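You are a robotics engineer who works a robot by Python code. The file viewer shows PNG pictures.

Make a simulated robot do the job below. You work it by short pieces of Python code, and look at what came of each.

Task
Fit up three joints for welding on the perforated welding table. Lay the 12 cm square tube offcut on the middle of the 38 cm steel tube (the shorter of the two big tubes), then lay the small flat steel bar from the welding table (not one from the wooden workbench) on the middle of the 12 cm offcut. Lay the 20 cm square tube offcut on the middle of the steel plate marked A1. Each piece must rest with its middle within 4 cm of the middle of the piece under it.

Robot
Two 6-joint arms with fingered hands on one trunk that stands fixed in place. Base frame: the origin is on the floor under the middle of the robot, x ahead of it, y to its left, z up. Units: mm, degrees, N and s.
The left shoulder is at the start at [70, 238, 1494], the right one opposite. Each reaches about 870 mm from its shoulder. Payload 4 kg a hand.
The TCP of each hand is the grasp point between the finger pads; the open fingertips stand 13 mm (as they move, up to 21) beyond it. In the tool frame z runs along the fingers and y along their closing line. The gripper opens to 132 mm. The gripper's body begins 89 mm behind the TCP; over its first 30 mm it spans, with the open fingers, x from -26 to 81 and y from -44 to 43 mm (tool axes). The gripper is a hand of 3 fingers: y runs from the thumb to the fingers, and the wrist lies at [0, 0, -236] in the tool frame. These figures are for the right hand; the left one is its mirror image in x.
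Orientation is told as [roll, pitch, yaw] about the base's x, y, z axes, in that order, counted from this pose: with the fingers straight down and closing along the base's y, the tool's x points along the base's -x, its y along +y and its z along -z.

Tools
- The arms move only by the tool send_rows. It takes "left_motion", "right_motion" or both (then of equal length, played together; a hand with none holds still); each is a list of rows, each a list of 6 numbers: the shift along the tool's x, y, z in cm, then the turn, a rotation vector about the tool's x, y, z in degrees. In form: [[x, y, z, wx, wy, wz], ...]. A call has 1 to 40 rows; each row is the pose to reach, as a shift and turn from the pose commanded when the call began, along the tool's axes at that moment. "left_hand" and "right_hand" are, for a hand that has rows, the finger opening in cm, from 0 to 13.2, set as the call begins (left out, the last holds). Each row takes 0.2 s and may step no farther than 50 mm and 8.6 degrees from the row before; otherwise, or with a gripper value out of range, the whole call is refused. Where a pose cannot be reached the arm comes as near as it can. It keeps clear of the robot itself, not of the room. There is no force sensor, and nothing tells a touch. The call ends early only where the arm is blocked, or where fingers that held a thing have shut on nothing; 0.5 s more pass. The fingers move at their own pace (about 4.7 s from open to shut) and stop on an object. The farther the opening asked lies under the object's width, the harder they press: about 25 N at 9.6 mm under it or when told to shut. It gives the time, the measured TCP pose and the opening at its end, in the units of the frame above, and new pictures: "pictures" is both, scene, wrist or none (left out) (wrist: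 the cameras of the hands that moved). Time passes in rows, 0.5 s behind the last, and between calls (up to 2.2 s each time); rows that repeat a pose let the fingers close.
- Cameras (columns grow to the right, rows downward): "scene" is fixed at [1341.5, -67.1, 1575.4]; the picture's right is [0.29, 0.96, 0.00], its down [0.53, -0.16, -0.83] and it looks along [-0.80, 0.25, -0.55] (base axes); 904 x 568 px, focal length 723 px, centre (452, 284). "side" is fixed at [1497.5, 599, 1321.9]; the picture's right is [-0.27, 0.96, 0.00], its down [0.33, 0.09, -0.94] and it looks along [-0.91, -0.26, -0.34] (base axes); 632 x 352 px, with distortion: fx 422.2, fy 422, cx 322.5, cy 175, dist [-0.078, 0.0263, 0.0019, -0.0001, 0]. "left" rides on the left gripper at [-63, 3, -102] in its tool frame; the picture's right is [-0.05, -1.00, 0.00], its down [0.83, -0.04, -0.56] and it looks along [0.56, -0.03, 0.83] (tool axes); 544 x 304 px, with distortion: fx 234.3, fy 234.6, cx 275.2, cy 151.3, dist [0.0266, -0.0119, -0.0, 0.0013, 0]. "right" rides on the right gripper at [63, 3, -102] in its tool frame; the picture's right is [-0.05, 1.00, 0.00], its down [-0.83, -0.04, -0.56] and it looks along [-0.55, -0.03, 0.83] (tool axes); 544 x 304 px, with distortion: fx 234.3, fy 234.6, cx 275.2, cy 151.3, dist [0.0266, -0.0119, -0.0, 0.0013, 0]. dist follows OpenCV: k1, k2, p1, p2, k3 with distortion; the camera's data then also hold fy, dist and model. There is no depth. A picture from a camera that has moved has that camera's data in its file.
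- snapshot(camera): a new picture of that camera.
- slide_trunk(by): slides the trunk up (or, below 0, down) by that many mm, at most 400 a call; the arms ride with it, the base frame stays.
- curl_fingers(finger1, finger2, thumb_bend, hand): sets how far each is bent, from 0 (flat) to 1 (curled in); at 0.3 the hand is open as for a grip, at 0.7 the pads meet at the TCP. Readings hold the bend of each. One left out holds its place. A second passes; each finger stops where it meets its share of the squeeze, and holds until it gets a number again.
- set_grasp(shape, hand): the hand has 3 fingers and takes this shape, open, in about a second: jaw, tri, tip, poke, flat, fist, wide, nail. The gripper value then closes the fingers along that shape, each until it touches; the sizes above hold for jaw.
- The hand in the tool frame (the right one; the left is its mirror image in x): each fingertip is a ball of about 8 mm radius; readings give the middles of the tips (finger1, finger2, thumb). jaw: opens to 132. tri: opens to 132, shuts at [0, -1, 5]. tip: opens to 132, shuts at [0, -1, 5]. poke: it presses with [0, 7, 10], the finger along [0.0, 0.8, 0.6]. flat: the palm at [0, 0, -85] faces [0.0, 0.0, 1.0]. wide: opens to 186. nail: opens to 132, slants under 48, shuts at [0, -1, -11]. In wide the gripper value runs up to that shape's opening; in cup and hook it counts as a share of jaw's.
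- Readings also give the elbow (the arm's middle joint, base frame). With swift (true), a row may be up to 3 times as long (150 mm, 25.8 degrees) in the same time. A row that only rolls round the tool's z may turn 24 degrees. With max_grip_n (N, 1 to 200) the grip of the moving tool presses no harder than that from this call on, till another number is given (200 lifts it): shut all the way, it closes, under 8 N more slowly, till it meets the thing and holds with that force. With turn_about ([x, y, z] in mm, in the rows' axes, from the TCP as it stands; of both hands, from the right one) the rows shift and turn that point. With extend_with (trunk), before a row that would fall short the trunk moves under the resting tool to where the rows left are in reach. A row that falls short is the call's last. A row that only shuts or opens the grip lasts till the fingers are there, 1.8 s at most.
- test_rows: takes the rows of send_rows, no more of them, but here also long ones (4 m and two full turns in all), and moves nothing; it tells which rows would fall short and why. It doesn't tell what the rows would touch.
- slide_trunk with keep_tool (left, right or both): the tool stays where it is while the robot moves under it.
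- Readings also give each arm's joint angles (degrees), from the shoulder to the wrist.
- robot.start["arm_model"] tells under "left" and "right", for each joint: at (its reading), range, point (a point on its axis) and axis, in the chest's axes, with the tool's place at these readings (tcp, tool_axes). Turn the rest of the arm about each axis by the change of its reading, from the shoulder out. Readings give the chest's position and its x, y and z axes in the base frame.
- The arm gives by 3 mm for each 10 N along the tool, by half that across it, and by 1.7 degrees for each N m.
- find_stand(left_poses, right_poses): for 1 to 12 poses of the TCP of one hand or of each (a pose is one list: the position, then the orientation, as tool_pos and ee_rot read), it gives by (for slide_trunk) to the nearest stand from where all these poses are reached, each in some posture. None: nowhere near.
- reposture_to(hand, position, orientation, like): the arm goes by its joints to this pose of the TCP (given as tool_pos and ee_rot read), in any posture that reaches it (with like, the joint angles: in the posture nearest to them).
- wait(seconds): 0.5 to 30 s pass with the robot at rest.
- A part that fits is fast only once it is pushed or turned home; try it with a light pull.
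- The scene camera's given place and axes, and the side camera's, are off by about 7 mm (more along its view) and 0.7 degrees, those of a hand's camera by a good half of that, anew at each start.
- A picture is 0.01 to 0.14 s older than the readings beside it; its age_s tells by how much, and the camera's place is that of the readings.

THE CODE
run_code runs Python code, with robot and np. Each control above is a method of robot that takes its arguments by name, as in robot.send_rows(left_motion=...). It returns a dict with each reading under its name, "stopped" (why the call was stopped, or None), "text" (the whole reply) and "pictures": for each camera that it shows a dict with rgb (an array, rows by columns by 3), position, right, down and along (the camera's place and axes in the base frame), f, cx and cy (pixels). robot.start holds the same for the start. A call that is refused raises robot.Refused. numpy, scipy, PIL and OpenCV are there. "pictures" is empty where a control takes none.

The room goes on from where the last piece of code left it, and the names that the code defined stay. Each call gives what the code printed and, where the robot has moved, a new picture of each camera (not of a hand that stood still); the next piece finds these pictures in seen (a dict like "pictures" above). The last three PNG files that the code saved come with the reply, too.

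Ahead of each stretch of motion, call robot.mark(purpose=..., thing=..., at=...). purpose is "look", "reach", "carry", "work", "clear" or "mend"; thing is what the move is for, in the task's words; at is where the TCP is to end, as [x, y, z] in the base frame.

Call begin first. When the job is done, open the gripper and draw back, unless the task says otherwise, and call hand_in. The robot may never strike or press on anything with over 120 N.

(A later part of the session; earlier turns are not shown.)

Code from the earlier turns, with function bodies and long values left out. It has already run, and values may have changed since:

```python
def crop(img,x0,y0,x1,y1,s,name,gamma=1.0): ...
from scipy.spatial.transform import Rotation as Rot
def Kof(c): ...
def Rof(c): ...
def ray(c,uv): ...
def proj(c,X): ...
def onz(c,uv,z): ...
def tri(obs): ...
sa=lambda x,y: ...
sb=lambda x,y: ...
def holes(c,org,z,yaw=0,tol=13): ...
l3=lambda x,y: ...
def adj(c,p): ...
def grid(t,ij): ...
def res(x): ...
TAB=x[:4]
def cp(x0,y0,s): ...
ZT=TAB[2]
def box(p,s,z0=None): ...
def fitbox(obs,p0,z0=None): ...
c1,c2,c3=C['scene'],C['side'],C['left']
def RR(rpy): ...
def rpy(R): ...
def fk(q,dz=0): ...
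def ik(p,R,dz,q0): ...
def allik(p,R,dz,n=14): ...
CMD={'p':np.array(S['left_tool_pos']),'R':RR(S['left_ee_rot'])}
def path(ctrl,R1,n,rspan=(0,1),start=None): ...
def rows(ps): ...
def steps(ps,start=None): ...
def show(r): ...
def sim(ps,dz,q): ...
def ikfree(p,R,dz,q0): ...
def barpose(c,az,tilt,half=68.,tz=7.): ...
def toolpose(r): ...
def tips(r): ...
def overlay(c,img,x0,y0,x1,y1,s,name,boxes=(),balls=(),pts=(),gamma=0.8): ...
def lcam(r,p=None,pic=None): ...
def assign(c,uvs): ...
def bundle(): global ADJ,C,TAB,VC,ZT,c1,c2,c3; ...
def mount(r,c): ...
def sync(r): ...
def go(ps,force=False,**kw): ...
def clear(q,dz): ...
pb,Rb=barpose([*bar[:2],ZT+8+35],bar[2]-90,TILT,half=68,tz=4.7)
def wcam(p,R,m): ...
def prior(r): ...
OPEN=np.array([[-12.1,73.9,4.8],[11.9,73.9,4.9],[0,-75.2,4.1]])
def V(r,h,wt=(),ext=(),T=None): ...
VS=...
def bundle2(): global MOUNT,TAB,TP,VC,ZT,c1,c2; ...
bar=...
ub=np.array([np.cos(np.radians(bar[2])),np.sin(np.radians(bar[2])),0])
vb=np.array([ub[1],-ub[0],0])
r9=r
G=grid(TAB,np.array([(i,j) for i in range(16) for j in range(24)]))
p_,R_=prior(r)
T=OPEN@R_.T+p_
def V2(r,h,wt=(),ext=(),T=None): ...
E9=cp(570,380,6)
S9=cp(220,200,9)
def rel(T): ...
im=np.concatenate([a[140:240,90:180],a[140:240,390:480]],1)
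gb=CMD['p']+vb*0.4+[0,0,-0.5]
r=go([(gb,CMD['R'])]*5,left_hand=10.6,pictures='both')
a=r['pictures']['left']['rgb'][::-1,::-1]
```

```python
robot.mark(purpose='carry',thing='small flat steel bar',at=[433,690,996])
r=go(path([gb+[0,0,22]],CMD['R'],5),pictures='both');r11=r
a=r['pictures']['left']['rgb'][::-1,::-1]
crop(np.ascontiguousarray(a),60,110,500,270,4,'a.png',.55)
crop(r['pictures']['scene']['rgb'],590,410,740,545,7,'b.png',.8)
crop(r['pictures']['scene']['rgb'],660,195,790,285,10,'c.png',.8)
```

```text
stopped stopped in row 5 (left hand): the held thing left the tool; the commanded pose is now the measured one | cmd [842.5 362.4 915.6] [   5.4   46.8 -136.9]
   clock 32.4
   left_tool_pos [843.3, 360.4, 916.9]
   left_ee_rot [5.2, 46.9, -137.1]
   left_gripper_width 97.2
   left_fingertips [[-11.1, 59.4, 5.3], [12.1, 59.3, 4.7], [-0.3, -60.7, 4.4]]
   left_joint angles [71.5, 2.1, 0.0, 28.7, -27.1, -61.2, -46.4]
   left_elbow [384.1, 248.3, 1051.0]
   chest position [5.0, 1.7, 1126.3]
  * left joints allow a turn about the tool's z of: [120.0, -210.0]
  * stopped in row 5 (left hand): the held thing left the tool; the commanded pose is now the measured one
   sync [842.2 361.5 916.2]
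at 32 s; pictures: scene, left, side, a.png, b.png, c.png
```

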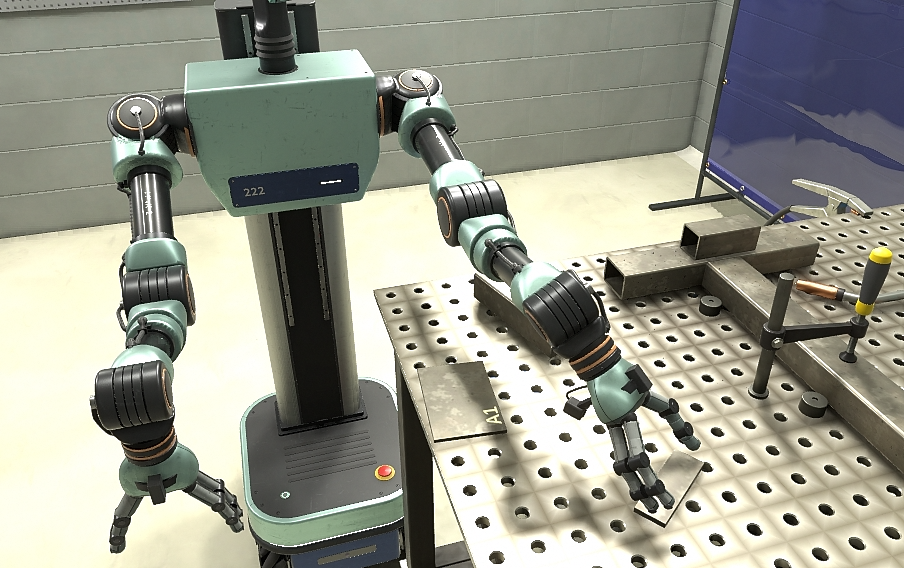

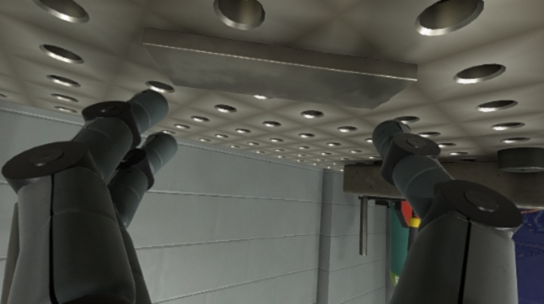

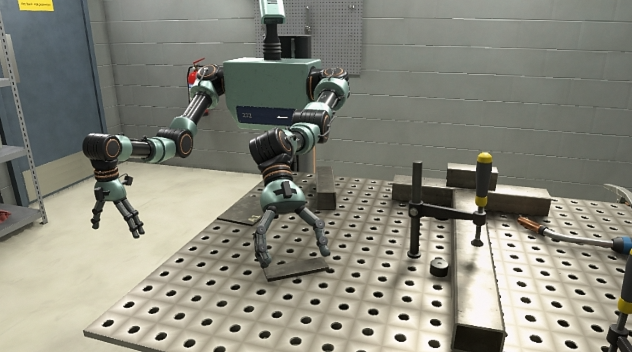

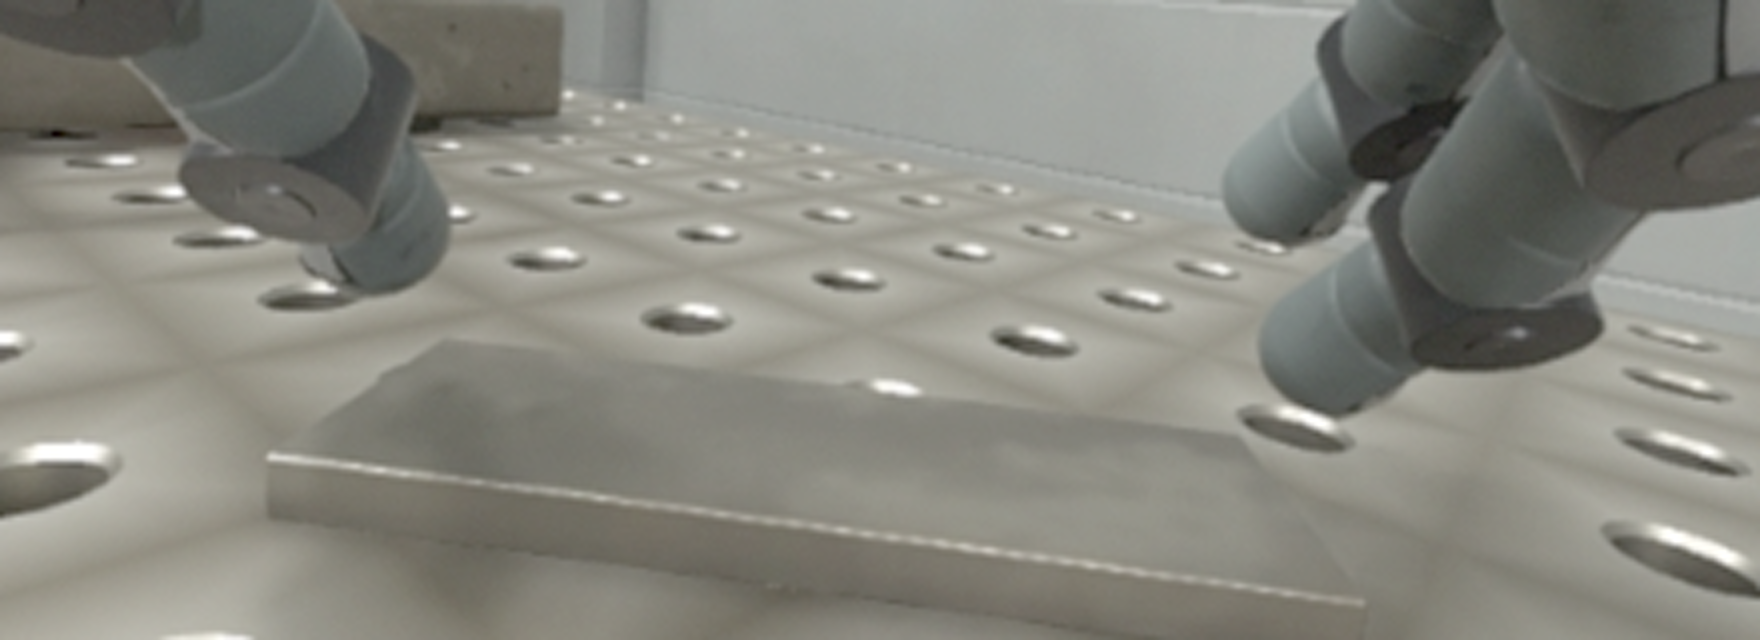

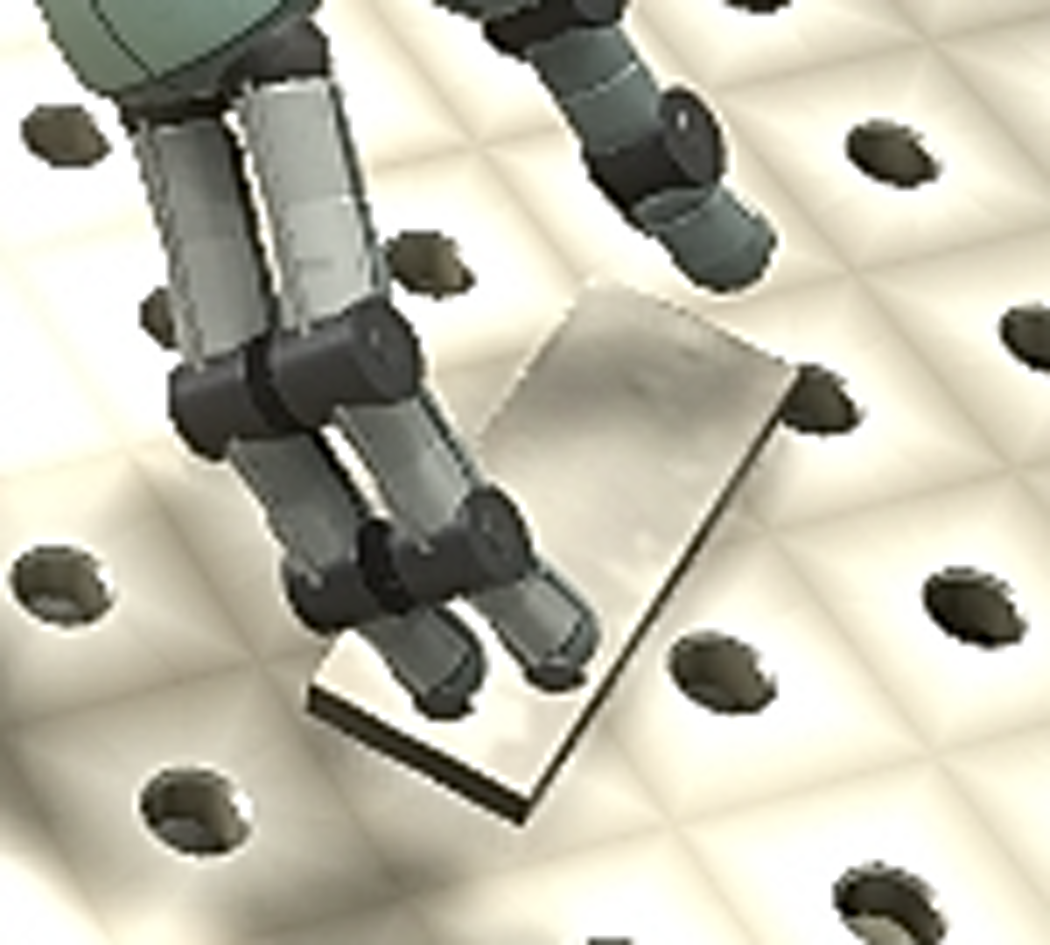

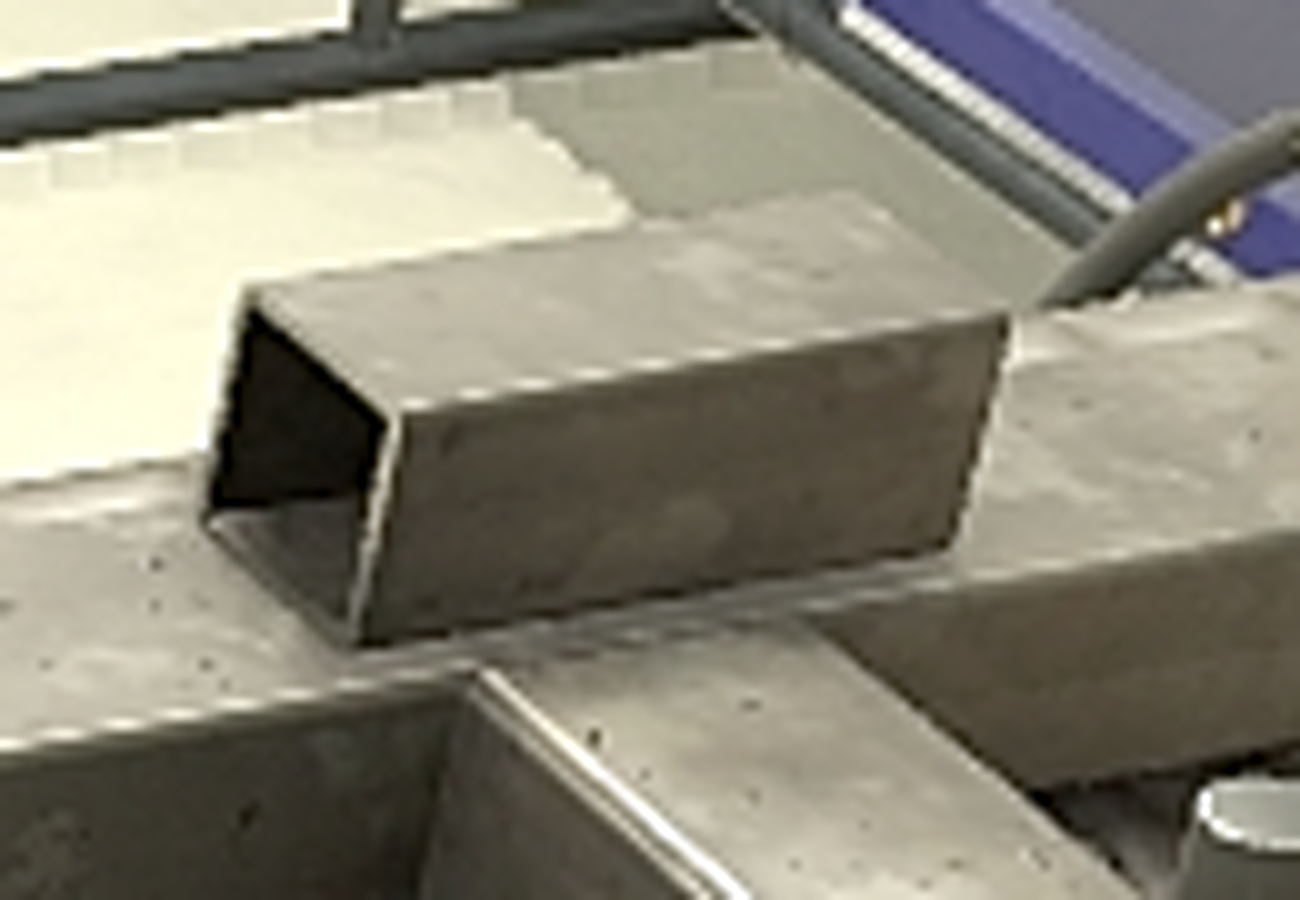

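```python
CMD['p'],_=sync(r11);CMD['R']=Rot.from_matrix([toolpose(r11)[1],Rb]).mean().as_matrix()
K=cp(590,410,7)
pts=[onz(c1,K(*p),ZT+8) for p in[(311,681),(529,798),(803,366),(597,272)]]
print(np.array(pts));bc=np.mean(pts,0);d=pts[2]+pts[3]-pts[0]-pts[1];byaw=np.degrees(np.arctan2(d[1],d[0]));print(bc,byaw)
OFF=np.array([2.0,-1.4,1.4])  # seen minus commanded, near the bar
FKO=toolpose(r11)[0]-fk(r11['left_joint angles'],-366)[0];print(FKO)
def rake(f,d=None,h=None):
    a0,a1,L=np.radians(byaw-90),np.radians(2),178
    a=a0+(a1-a0)*f;k=L/(a1-a0)
    c=bc[:2]-k*np.array([np.sin(a)-np.sin(a0),-(np.cos(a)-np.cos(a0))])
    t=np.degrees(np.arcsin(np.sin(np.radians(53))+(np.sin(np.radians(10))-np.sin(np.radians(53)))*f))
    d=19.5+(10-2.5*f) if d is None else d
    h=9.3+1.2*f if h is None else h
    p,R=barpose([*(c+d*np.array([np.cos(a),np.sin(a)])),ZT+h],np.degrees(a),t,44,4.8)
    return p-OFF,R,c,t
q=np.array(r11['left_joint angles'])
for f,d in[(0,34)]+[(f,None) for f in np.linspace(0,1,7)]:
    p,R,c,t=rake(f,d);q,e=ik(p-FKO,R,-366,q)
    print(c,'%.0f'%t,q,'e%.1f'%e,'elbow',fk(q,-366)[2][3],'cam',p+R@[-72,0,-101],p+R@[-83,0,-125])
print(ik(np.array([*c,885])-FKO,RR([0,0,272]),-366,q),ik(np.array([*c,915])-FKO,RR([0,0,272]),-366,q))
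print(robot.test_rows(left_motion=np.array(rows([rake(0,34,28)[:2],rake(0,34)[:2]]+[rake(f)[:2] for f in np.linspace(0,1,9)]+[(np.array([*c,915]),RR([0,0,272]))])).tolist())['text'])
```

```text
[[860.8 301.8 888.3]
 [892.9 324.6 888.3]
 [822.9 421.9 888.3]
 [791.6 398.5 888.3]]
[842.1 361.7 888.3] 125.65395886826477
[ 3.9 -0.1 -3.6]
[842.1 361.7] 53 [ 76.9   3.4   0.   10.7 -35.8 -45.  -33.9] e7.5 elbow [ 387.8  255.7 1083.9] cam [772.2 303.4 899.6] [752.2 287.2 905.3]
[842.1 361.7] 53 [ 76.9   3.1   0.   10.7 -36.1 -45.5 -33.6] e4.1 elbow [ 387.9  254.2 1084. ] cam [768.6 300.8 899.6] [748.5 284.6 905.3]
[817.1 345.6] 44 [ 83.9   3.9   0.    2.  -24.  -48.2 -45.8] e6.3 elbow [ 390.5  258.7 1122.9] cam [740.4 293.5 919.1] [720.  279.9 928.8]
[790.8 332. ] 36 [ 85.9   4.8   0.    2.  -13.9 -55.7 -57.7] e14.7 elbow [ 390.1  263.4 1134.3] cam [713.6 289.5 935.4] [693.3 278.6 948.3]
[763.2 321.1] 29 [ 87.4   5.5   0.    2.   -7.1 -63.4 -67. ] e20.7 elbow [ 389.5  267.6 1142.8] cam [688.1 288.1 949.4] [668.5 279.9 965.1]
[734.7 312.9] 22 [ 88.5   6.1   0.    2.   -2.8 -71.1 -74.6] e25.2 elbow [ 388.8  271.  1148.8] cam [663.7 288.9 961.8] [645.3 283.1 979.8]
[705.5 307.5] 16 [ 89.2   6.5   0.    2.   -0.2 -78.4 -81.1] e28.9 elbow [ 388.2  273.3 1152.8] cam [640.5 291.5 972.6] [623.7 287.8 992.7]
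[676. 305.] 10 [ 89.6   6.8   0.    2.    0.9 -85.4 -87. ] e32.3 elbow [ 387.9  274.5 1155. ] cam [618.6 295.6 982.2] [ 603.7  293.6 1003.9]
(array([ 88.7,   6.5,   0. ,   2. ,   0.1, -93.5,  -4.5]), np.float64(23.77873707528437)) (array([ 91.5,   6.5,   0. ,   2. ,  -0.2, -96.3,  -4.5]), np.float64(23.313256875166587))
left hand would fall short: row 1, 2, 3 (row 1: the arm is stretched; short by 16.0 mm and 3.0 degrees; another posture of the arm reaches the last pose; with extend_with the robot looks for a place from which the rows are in reach)
left fingertips at the last pose, as now bent (base frame): [[736.0, 296.0, 910.0], [735.0, 320.0, 910.0], [614.0, 304.0, 910.0]]
at 33 s; pictures: scene, left, side
```

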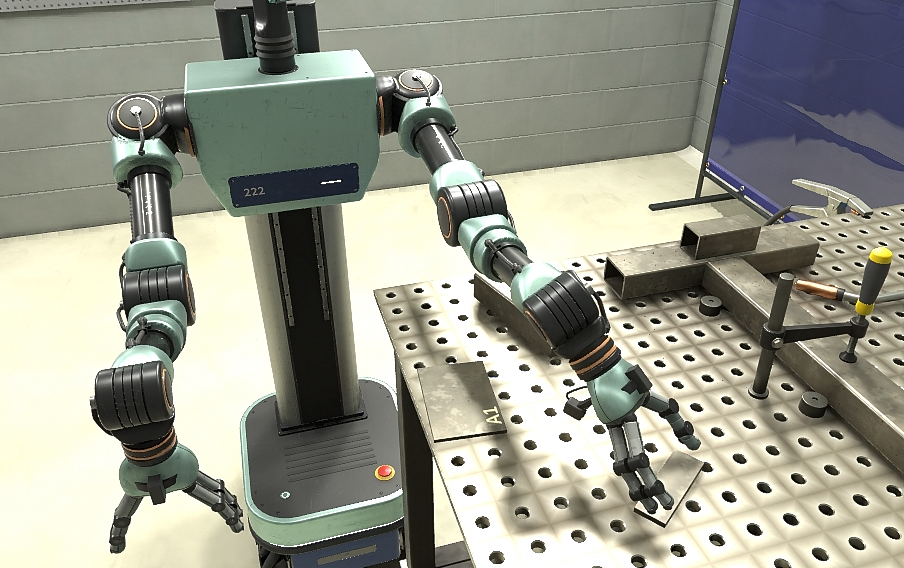

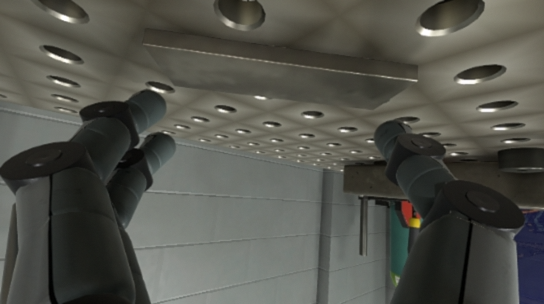

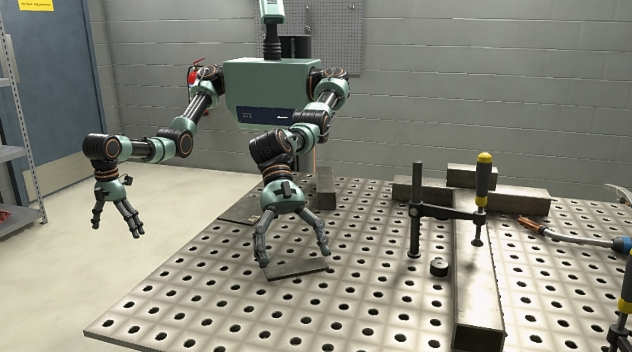

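```python
ub=np.array([np.cos(np.radians(byaw)),np.sin(np.radians(byaw)),0]);vb=np.array([ub[1],-ub[0],0])
m0=bc+8*ub+41*vb
def rake(f,h=None,T0=54):
    a0,a1,L=np.radians(24),np.radians(6),176
    a=a0+(a1-a0)*f;k=L/(a1-a0)
    m=m0[:2]-k*np.array([np.sin(a)-np.sin(a0),-(np.cos(a)-np.cos(a0))])
    g=f**1.2
    t=np.degrees(np.arcsin(np.sin(np.radians(T0))+(np.sin(np.radians(10))-np.sin(np.radians(T0)))*g))
    h=9.2+1.0*f if h is None else h
    p,R=barpose([*m,ZT+h],np.degrees(a),t,38,4.8)
    return p-OFF,R,m,t
for f in np.linspace(0,1,7):
    p,R,m,t=rake(f);q,e=ik(p-FKO,R,-366,[65,5,0,45,-15,-70,-50])
    print(m,'%.0f'%t,q,'e%.1f'%e,'elbow',fk(q,-366)[2][3],'cam',p+OFF+R@[-72,0,-101],p+OFF+R@[-83,0,-125])
p,R,_,_=rake(0);print([((x-bc)@ub,(x-bc)@vb,x[2]-ZT) for x in np.array([[-12,38,5],[12,38,5],[0,-39,4.5]])@R.T+p+OFF])
print(robot.test_rows(left_motion=np.array(rows([rake(0,28)[:2]]+[rake(f)[:2] for f in np.linspace(0,1,9)])).tolist())['text'])
```

```text
[870.7 392.1] 54 [ 67.8   7.5   0.   28.  -17.1 -45.  -56.2] e0.0 elbow [ 374.9  278.4 1034.9] cam [761.7 332.3 898.9] [738.8 320.2 904.2]
[843.6 380.8] 47 [ 62.8   8.4   0.   41.5  -8.5 -58.8 -64.6] e0.0 elbow [ 365.2  283.6 1009.3] cam [733.4 327.5 913.4] [710.7 317.  921.7]
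[816. 371.] 40 [ 61.9   9.3   0.   47.2  -3.  -70.3 -69.7] e0.0 elbow [ 362.5  288.8 1004.9] cam [707.1 324.9 929.5] [685.1 315.9 941. ]
[787.8 362.7] 32 [ 62.1  10.2   0.   50.    0.8 -80.5 -73.6] e0.0 elbow [ 362.3  293.3 1006.4] cam [682.8 323.9 944.8] [662.  316.6 959.3]
[759.3 355.9] 25 [ 62.9  10.8   0.   51.2   3.5 -89.8 -76.8] e0.0 elbow [ 363.2  296.9 1010.4] cam [660.2 324.3 958.9] [641.1 318.5 976.2]
[730.5 350.5] 17 [ 63.8  11.3   0.   51.4   5.1 -98.1 -79.9] e0.0 elbow [ 364.6  299.4 1015.4] cam [639.4 325.7 971.8] [622.4 321.2 991.5]
[701.4 346.7] 10 [  64.7   11.5    0.    50.8    5.8 -105.9  -83. ] e0.0 elbow [ 366.2  300.8 1020.3] cam [620.4 327.8 983.3] [ 605.7  324.6 1005.1]
[(np.float64(-29.71039482163505), np.float64(33.38735901698456), np.float64(9.082442949541473)), (np.float64(-28.859172850290374), np.float64(47.790439295302754), np.float64(28.2612515583113)), (np.float64(46.712655545990884), np.float64(48.643152793958066), np.float64(9.25015920326166))]
every row is in reach
left fingertips at the last pose, as now bent (base frame): [[709.0, 289.0, 889.0], [732.0, 295.0, 893.0], [689.0, 410.0, 889.0]]
at 33 s; pictures: scene, side
```

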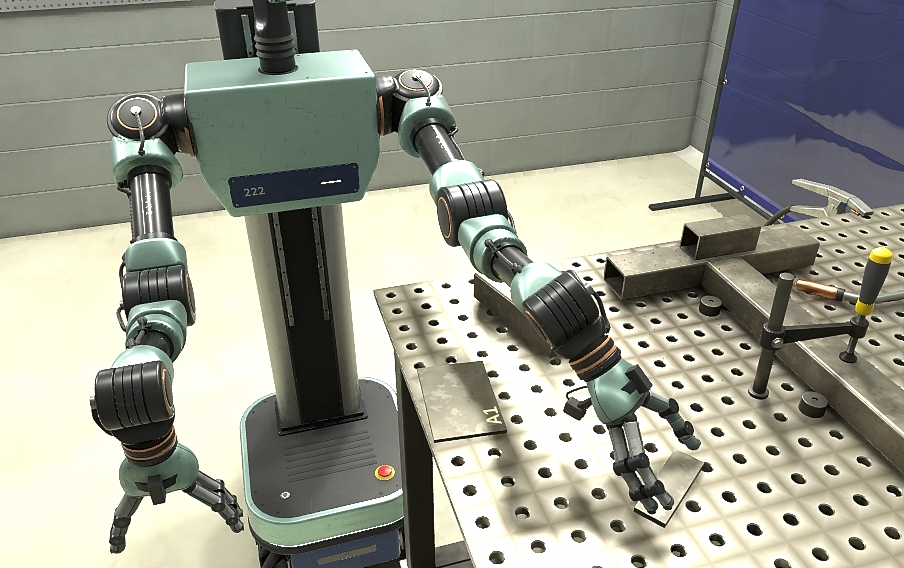

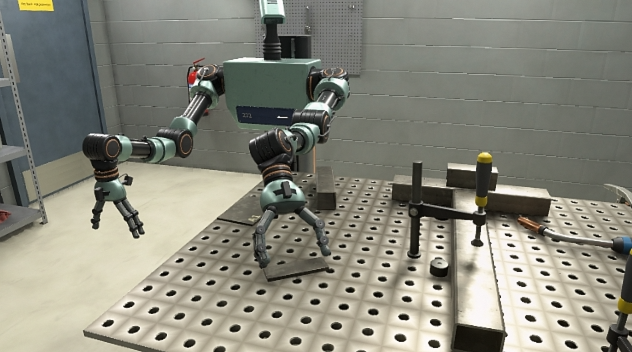

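```python
def rake(f,h=None,T0=54):
    a0,a1,L=np.radians(24),np.radians(6),164
    a=a0+(a1-a0)*f;k=L/(a1-a0)
    m=m0[:2]-k*np.array([np.sin(a)-np.sin(a0),-(np.cos(a)-np.cos(a0))])
    t=np.degrees(np.arcsin((m[0]-(692.5+1*f))/240.8/np.cos(a)))
    h=9.2+1.0*f if h is None else h
    p,R=barpose([*m,ZT+h],np.degrees(a),t,38,4.8)
    return p-OFF,R,m,t
for f in np.linspace(0,1,7):
    p,R,m,t=rake(f);q,e=ik(p-FKO,R,-366,[65,5,0,45,-15,-70,-50])
    print(m,'%.0f'%t,q,'e%.1f'%e,'elbow',fk(q,-366)[2][3]);assert e<.5 and fk(q,-366)[2][3][2]>1025
robot.mark(purpose='mend',thing='small flat steel bar',at=rake(0)[0].tolist())
r=robot.set_grasp(shape='nail',hand='left');show(r)
p,R,_,_=rake(0)
r=go(path([p+[2,1,24],p],R,12,(0,.6)),left_hand=6.0,pictures='both');r12=r
a=r['pictures']['left']['rgb'][::-1,::-1]
crop(np.ascontiguousarray(a),60,110,500,304,4,'a.png',.55)
overlay(c1,r['pictures']['scene']['rgb'],590,410,760,555,7,'b.png',[],tips(r))
print([((x-bc)@ub,(x-bc)@vb,x[2]-ZT) for x in tips(r)])
```

```text
[870.7 392.1] 54 [ 67.6   7.5   0.   28.3 -17.2 -45.  -56.2] e0.0 elbow [ 374.7  278.4 1034.1]
[845.5 381.6] 43 [ 70.    8.5   0.   29.9  -7.8 -58.5 -65.4] e0.0 elbow [ 377.5  284.1 1046.9]
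[819.7 372.5] 34 [ 72.4   9.3   0.   29.4  -2.9 -68.8 -70.8] e0.0 elbow [ 379.9  288.4 1060. ]
[793.5 364.7] 26 [ 74.5   9.8   0.   28.1  -0.  -77.3 -74.9] e0.0 elbow [ 381.7  291.5 1071.7]
[766.9 358.3] 18 [ 76.2  10.2   0.   26.5   1.7 -84.7 -78.5] e0.0 elbow [ 382.9  293.7 1081.4]
[740.  353.4] 11 [ 77.5  10.5   0.   25.2   2.4 -91.6 -81.7] e0.0 elbow [ 383.6  295.  1088.6]
[712.9 349.8] 5 [ 78.3  10.6   0.   24.2   2.5 -98.1 -84.9] e0.0 elbow [ 384.   295.6 1093.1]
stopped None | cmd [842.2 361.8 916.2] [   5.3   46.8 -137. ]
   clock 33.5
   left_tool_pos [843.6, 360.1, 916.5]
   left_ee_rot [5.2, 46.9, -137.2]
   left_gripper_width 130.1
   left_fingertips [[-11.7, 73.6, 5.5], [11.1, 73.1, 5.2], [-0.7, -74.5, 3.5]]
   left_joint angles [71.5, 2.1, 0.0, 28.6, -27.1, -61.2, -46.4]
   left_elbow [384.1, 248.3, 1051.0]
   chest position [5.1, 1.7, 1126.3]
stopped None | cmd [867.9 394.1 895.7] [  12.2   53.1 -140.9]
   clock 36.7
   left_tool_pos [868.4, 394.2, 895.0]
   left_ee_rot [11.9, 53.1, -141.2]
   left_gripper_width 59.9
   left_fingertips [[-12.0, 37.7, -1.9], [12.2, 37.0, -2.7], [0.1, -38.8, -4.1]]
   left_joint angles [67.3, 7.3, 0.0, 29.1, -17.2, -45.5, -56.3]
   left_elbow [374.3, 282.1, 1033.1]
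   chest position [5.1, 1.9, 1126.3]
  * left joints allow a turn about the tool's z of: [110.0, -220.0]
   sync [868.  393.9 895.7]
[(np.float64(-26.180638129017545), np.float64(27.49327186359156), np.float64(10.926459261547734)), (np.float64(-24.562587130140173), np.float64(41.44509759166077), np.float64(30.66217485076868)), (np.float64(50.01199836269119), np.float64(41.49113519007099), np.float64(12.423779112329271))]
at 37 s; pictures: scene, left, side, a.png, b.png
```

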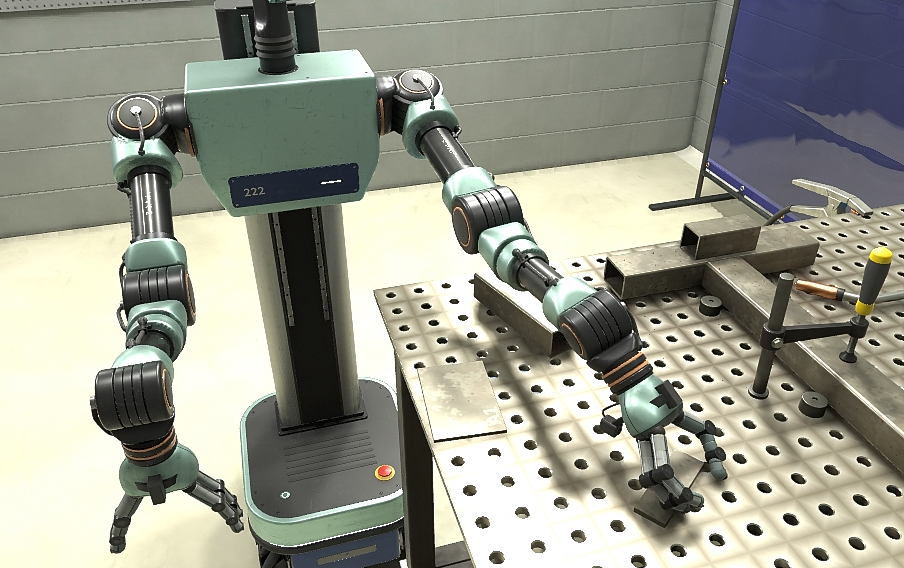

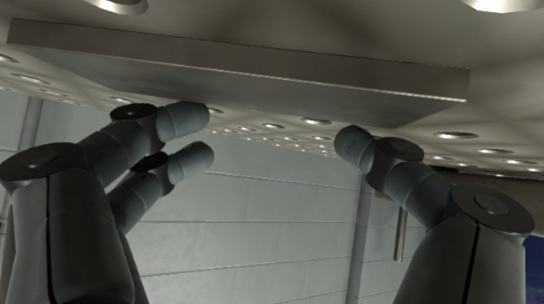

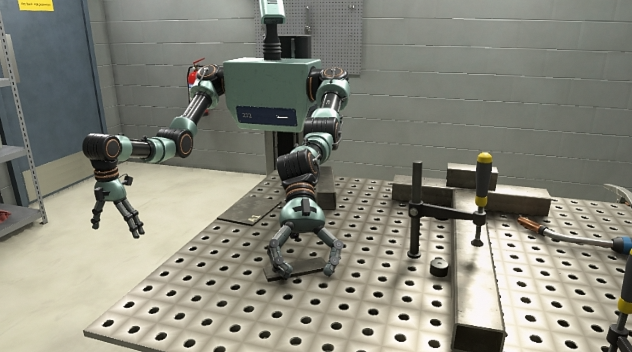

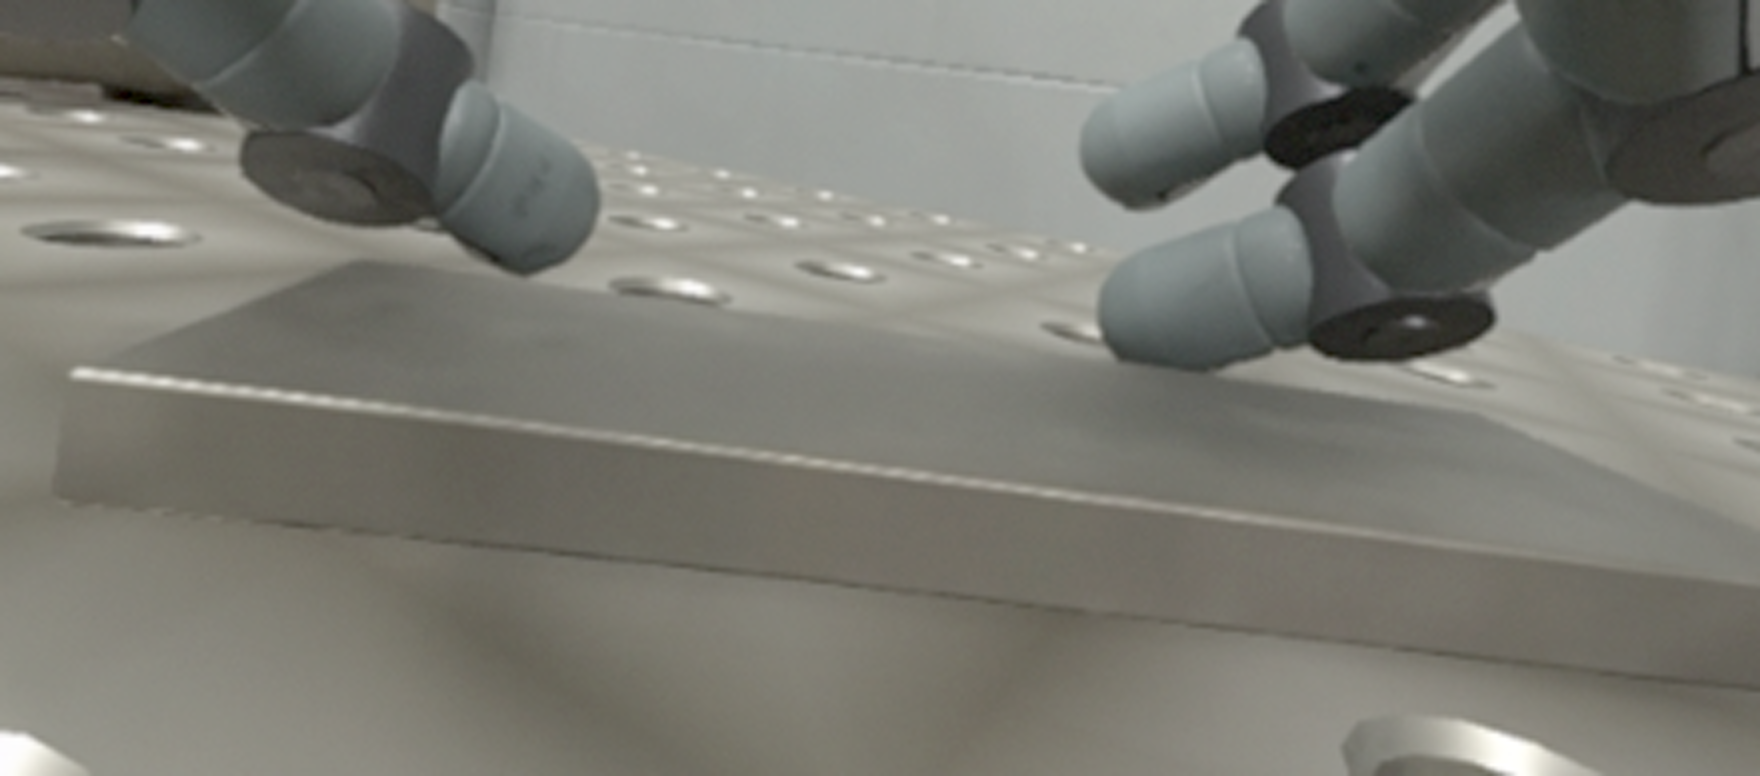

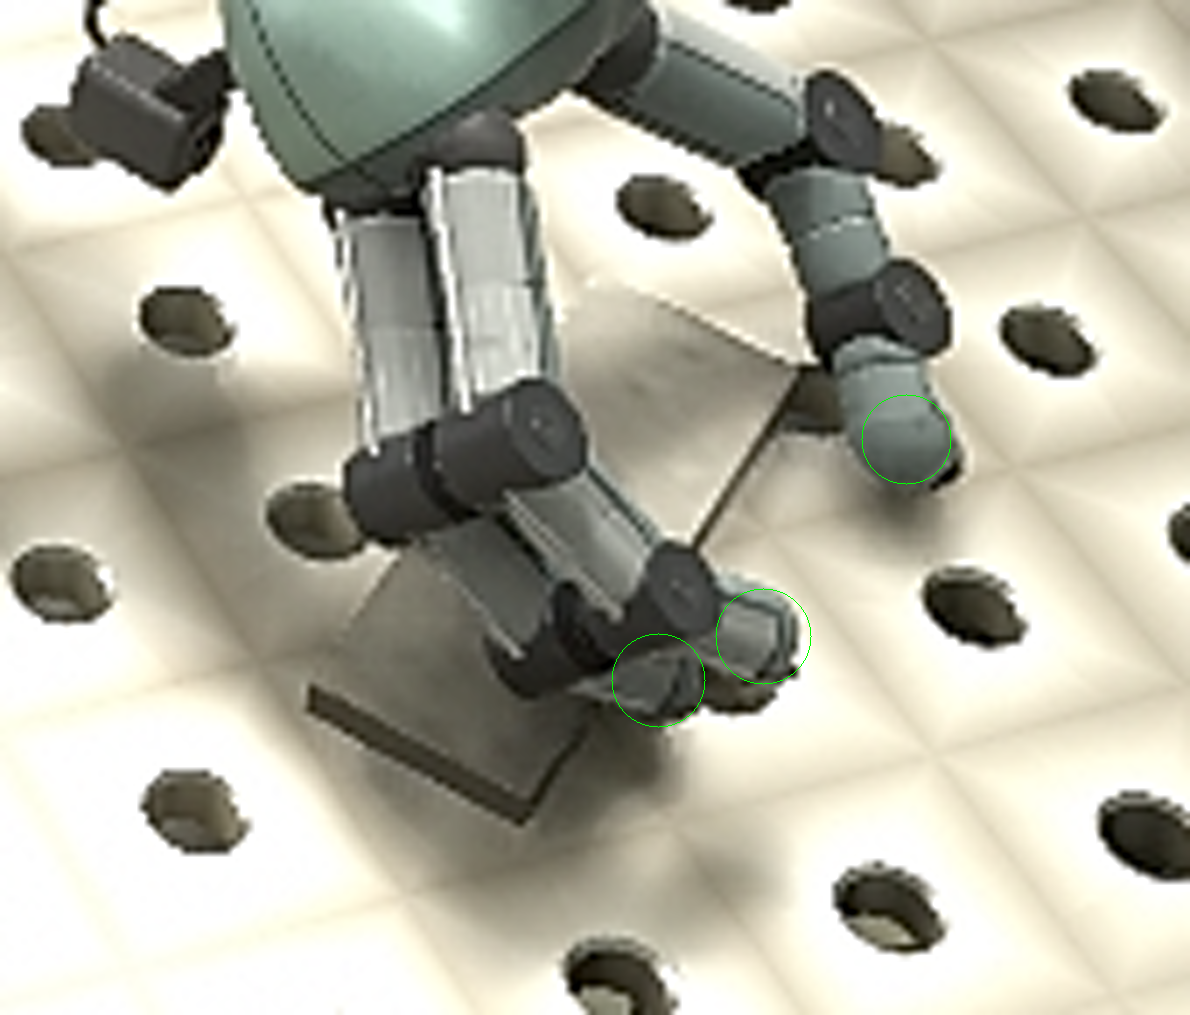

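```python
def linepose(c,az,tilt,a,b):
    a,b=np.array(a,float),np.array(b,float)
    Q=Rot.align_vectors([[0,1,0]],[(b-a)/np.linalg.norm(b-a)])[0].as_matrix()
    R=RR([0,-tilt,az])@np.diag([-1.,-1,1])@Q
    return np.array(c)-R@((a+b)/2),R
def rake(f):
    a0,a1,L=np.radians(24),np.radians(6),166
    a=a0+(a1-a0)*f;k=L/(a1-a0)
    m=m0[:2]-[2,1]-k*np.array([np.sin(a)-np.sin(a0),-(np.cos(a)-np.cos(a0))])
    t=np.arcsin((m[0]-(697-8*f))/233/np.cos(a))
    h=10.3*np.cos(t)+4.5*np.sin(t)+.6
    p,R=linepose([*m,ZT+h],np.degrees(a),np.degrees(t),[0,-38.8,-3.7],[-12,37.4,-2.3])
    return p-OFF,R,m,np.degrees(t)
for f in np.linspace(0,1,5):
    p,R,m,t=rake(f);q,e=ik(p-FKO,R,-366,[65,5,0,45,-15,-70,-50])
    print(m,'%.0f'%t,q,'e%.1f'%e,'elbow',fk(q,-366)[2][3],'cam',(p+OFF+R@[-72,0,-101])[2]-ZT,(np.array(r12['left_fingertips'])@R.T+p+OFF)[:,2]-ZT);assert e<.5 and fk(q,-366)[2][3][2]>1025
ps=path([rake(0)[0]],rake(0)[1],2)+[rake((1-np.cos(np.pi*i/22))/2)[:2] for i in range(1,23)]
print(steps(ps))
robot.mark(purpose='mend',thing='small flat steel bar',at=ps[-1][0].tolist())
r=go(ps,pictures='both');r13=r
r['pictures']['side']=robot.snapshot(camera='side')['pictures']['side']
p_,R_=prior(r);T=np.array(r['left_fingertips'])@R_.T+p_;print(T)
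overlay(wcam(p_,R_,MOUNT),r['pictures']['left']['rgb'],0,0,544,304,3,'a.png',[],T,G)
overlay(c1,r['pictures']['scene']['rgb'],540,340,700,460,8,'b.png',[],T)
overlay(c2,r['pictures']['side']['rgb'],260,180,370,260,12,'c.png',[],T)
```

```text
[868.7 391.1] 54 [ 70.2   7.8   0.   22.7 -16.3 -41.8 -56.7] e0.0 elbow [ 378.3  280.3 1048. ] cam 15.674286943633433 [10.1 29.8 10.6]
[830.2 375.7] 38 [ 71.8   9.2   0.   27.8  -3.8 -62.3 -69.1] e0.0 elbow [ 379.3  288.  1057.1] cam 48.66130769007259 [11.2 26.4 11.9]
[790.5 363.4] 26 [ 73.7  10.1   0.   28.6   1.3 -76.8 -75.4] e0.0 elbow [ 380.7  293.1 1067.6] cam 71.96116597213324 [11.5 22.5 12.2]
[750.1 354.2] 15 [ 74.7  10.7   0.   29.1   3.7 -89.  -80.2] e0.0 elbow [ 381.1  296.2 1073.3] cam 89.66481875732961 [11.3 18.2 12.1]
[709.  348.3] 5 [  74.7   11.     0.    30.1    4.4 -100.1  -84.6] e0.0 elbow [ 380.8  297.8 1073.4] cam 103.3391248242267 [10.9 13.7 11.7]
(np.float64(11.829189472208583), np.float64(3.599415810514512))
stopped None | cmd [713.2 350.5 887.6] [   1.8    4.8 -165. ]
   clock 42.6
   left_tool_pos [711.9, 351.2, 887.6]
   left_ee_rot [1.5, 4.9, -165.0]
   left_gripper_width 59.9
   left_fingertips [[-12.1, 38.2, -3.4], [12.2, 37.0, -2.7], [0.1, -38.8, -4.1]]
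   left_joint angles [73.7, 10.9, 0.0, 32.2, 4.4, -100.8, -84.4]
   left_elbow [380.1, 297.5, 1067.4]
   chest position [4.9, 1.9, 1126.3]
  * left joints allow a turn about the tool's z of: [80.0, -250.0]
   sync [713.1 350.7 887.6]
[[709.8 310.6 891.6]
 [733.  318.  892.9]
 [701.8 388.1 891.3]]
at 43 s; pictures: scene, left, side, a.png, b.png, c.png
```

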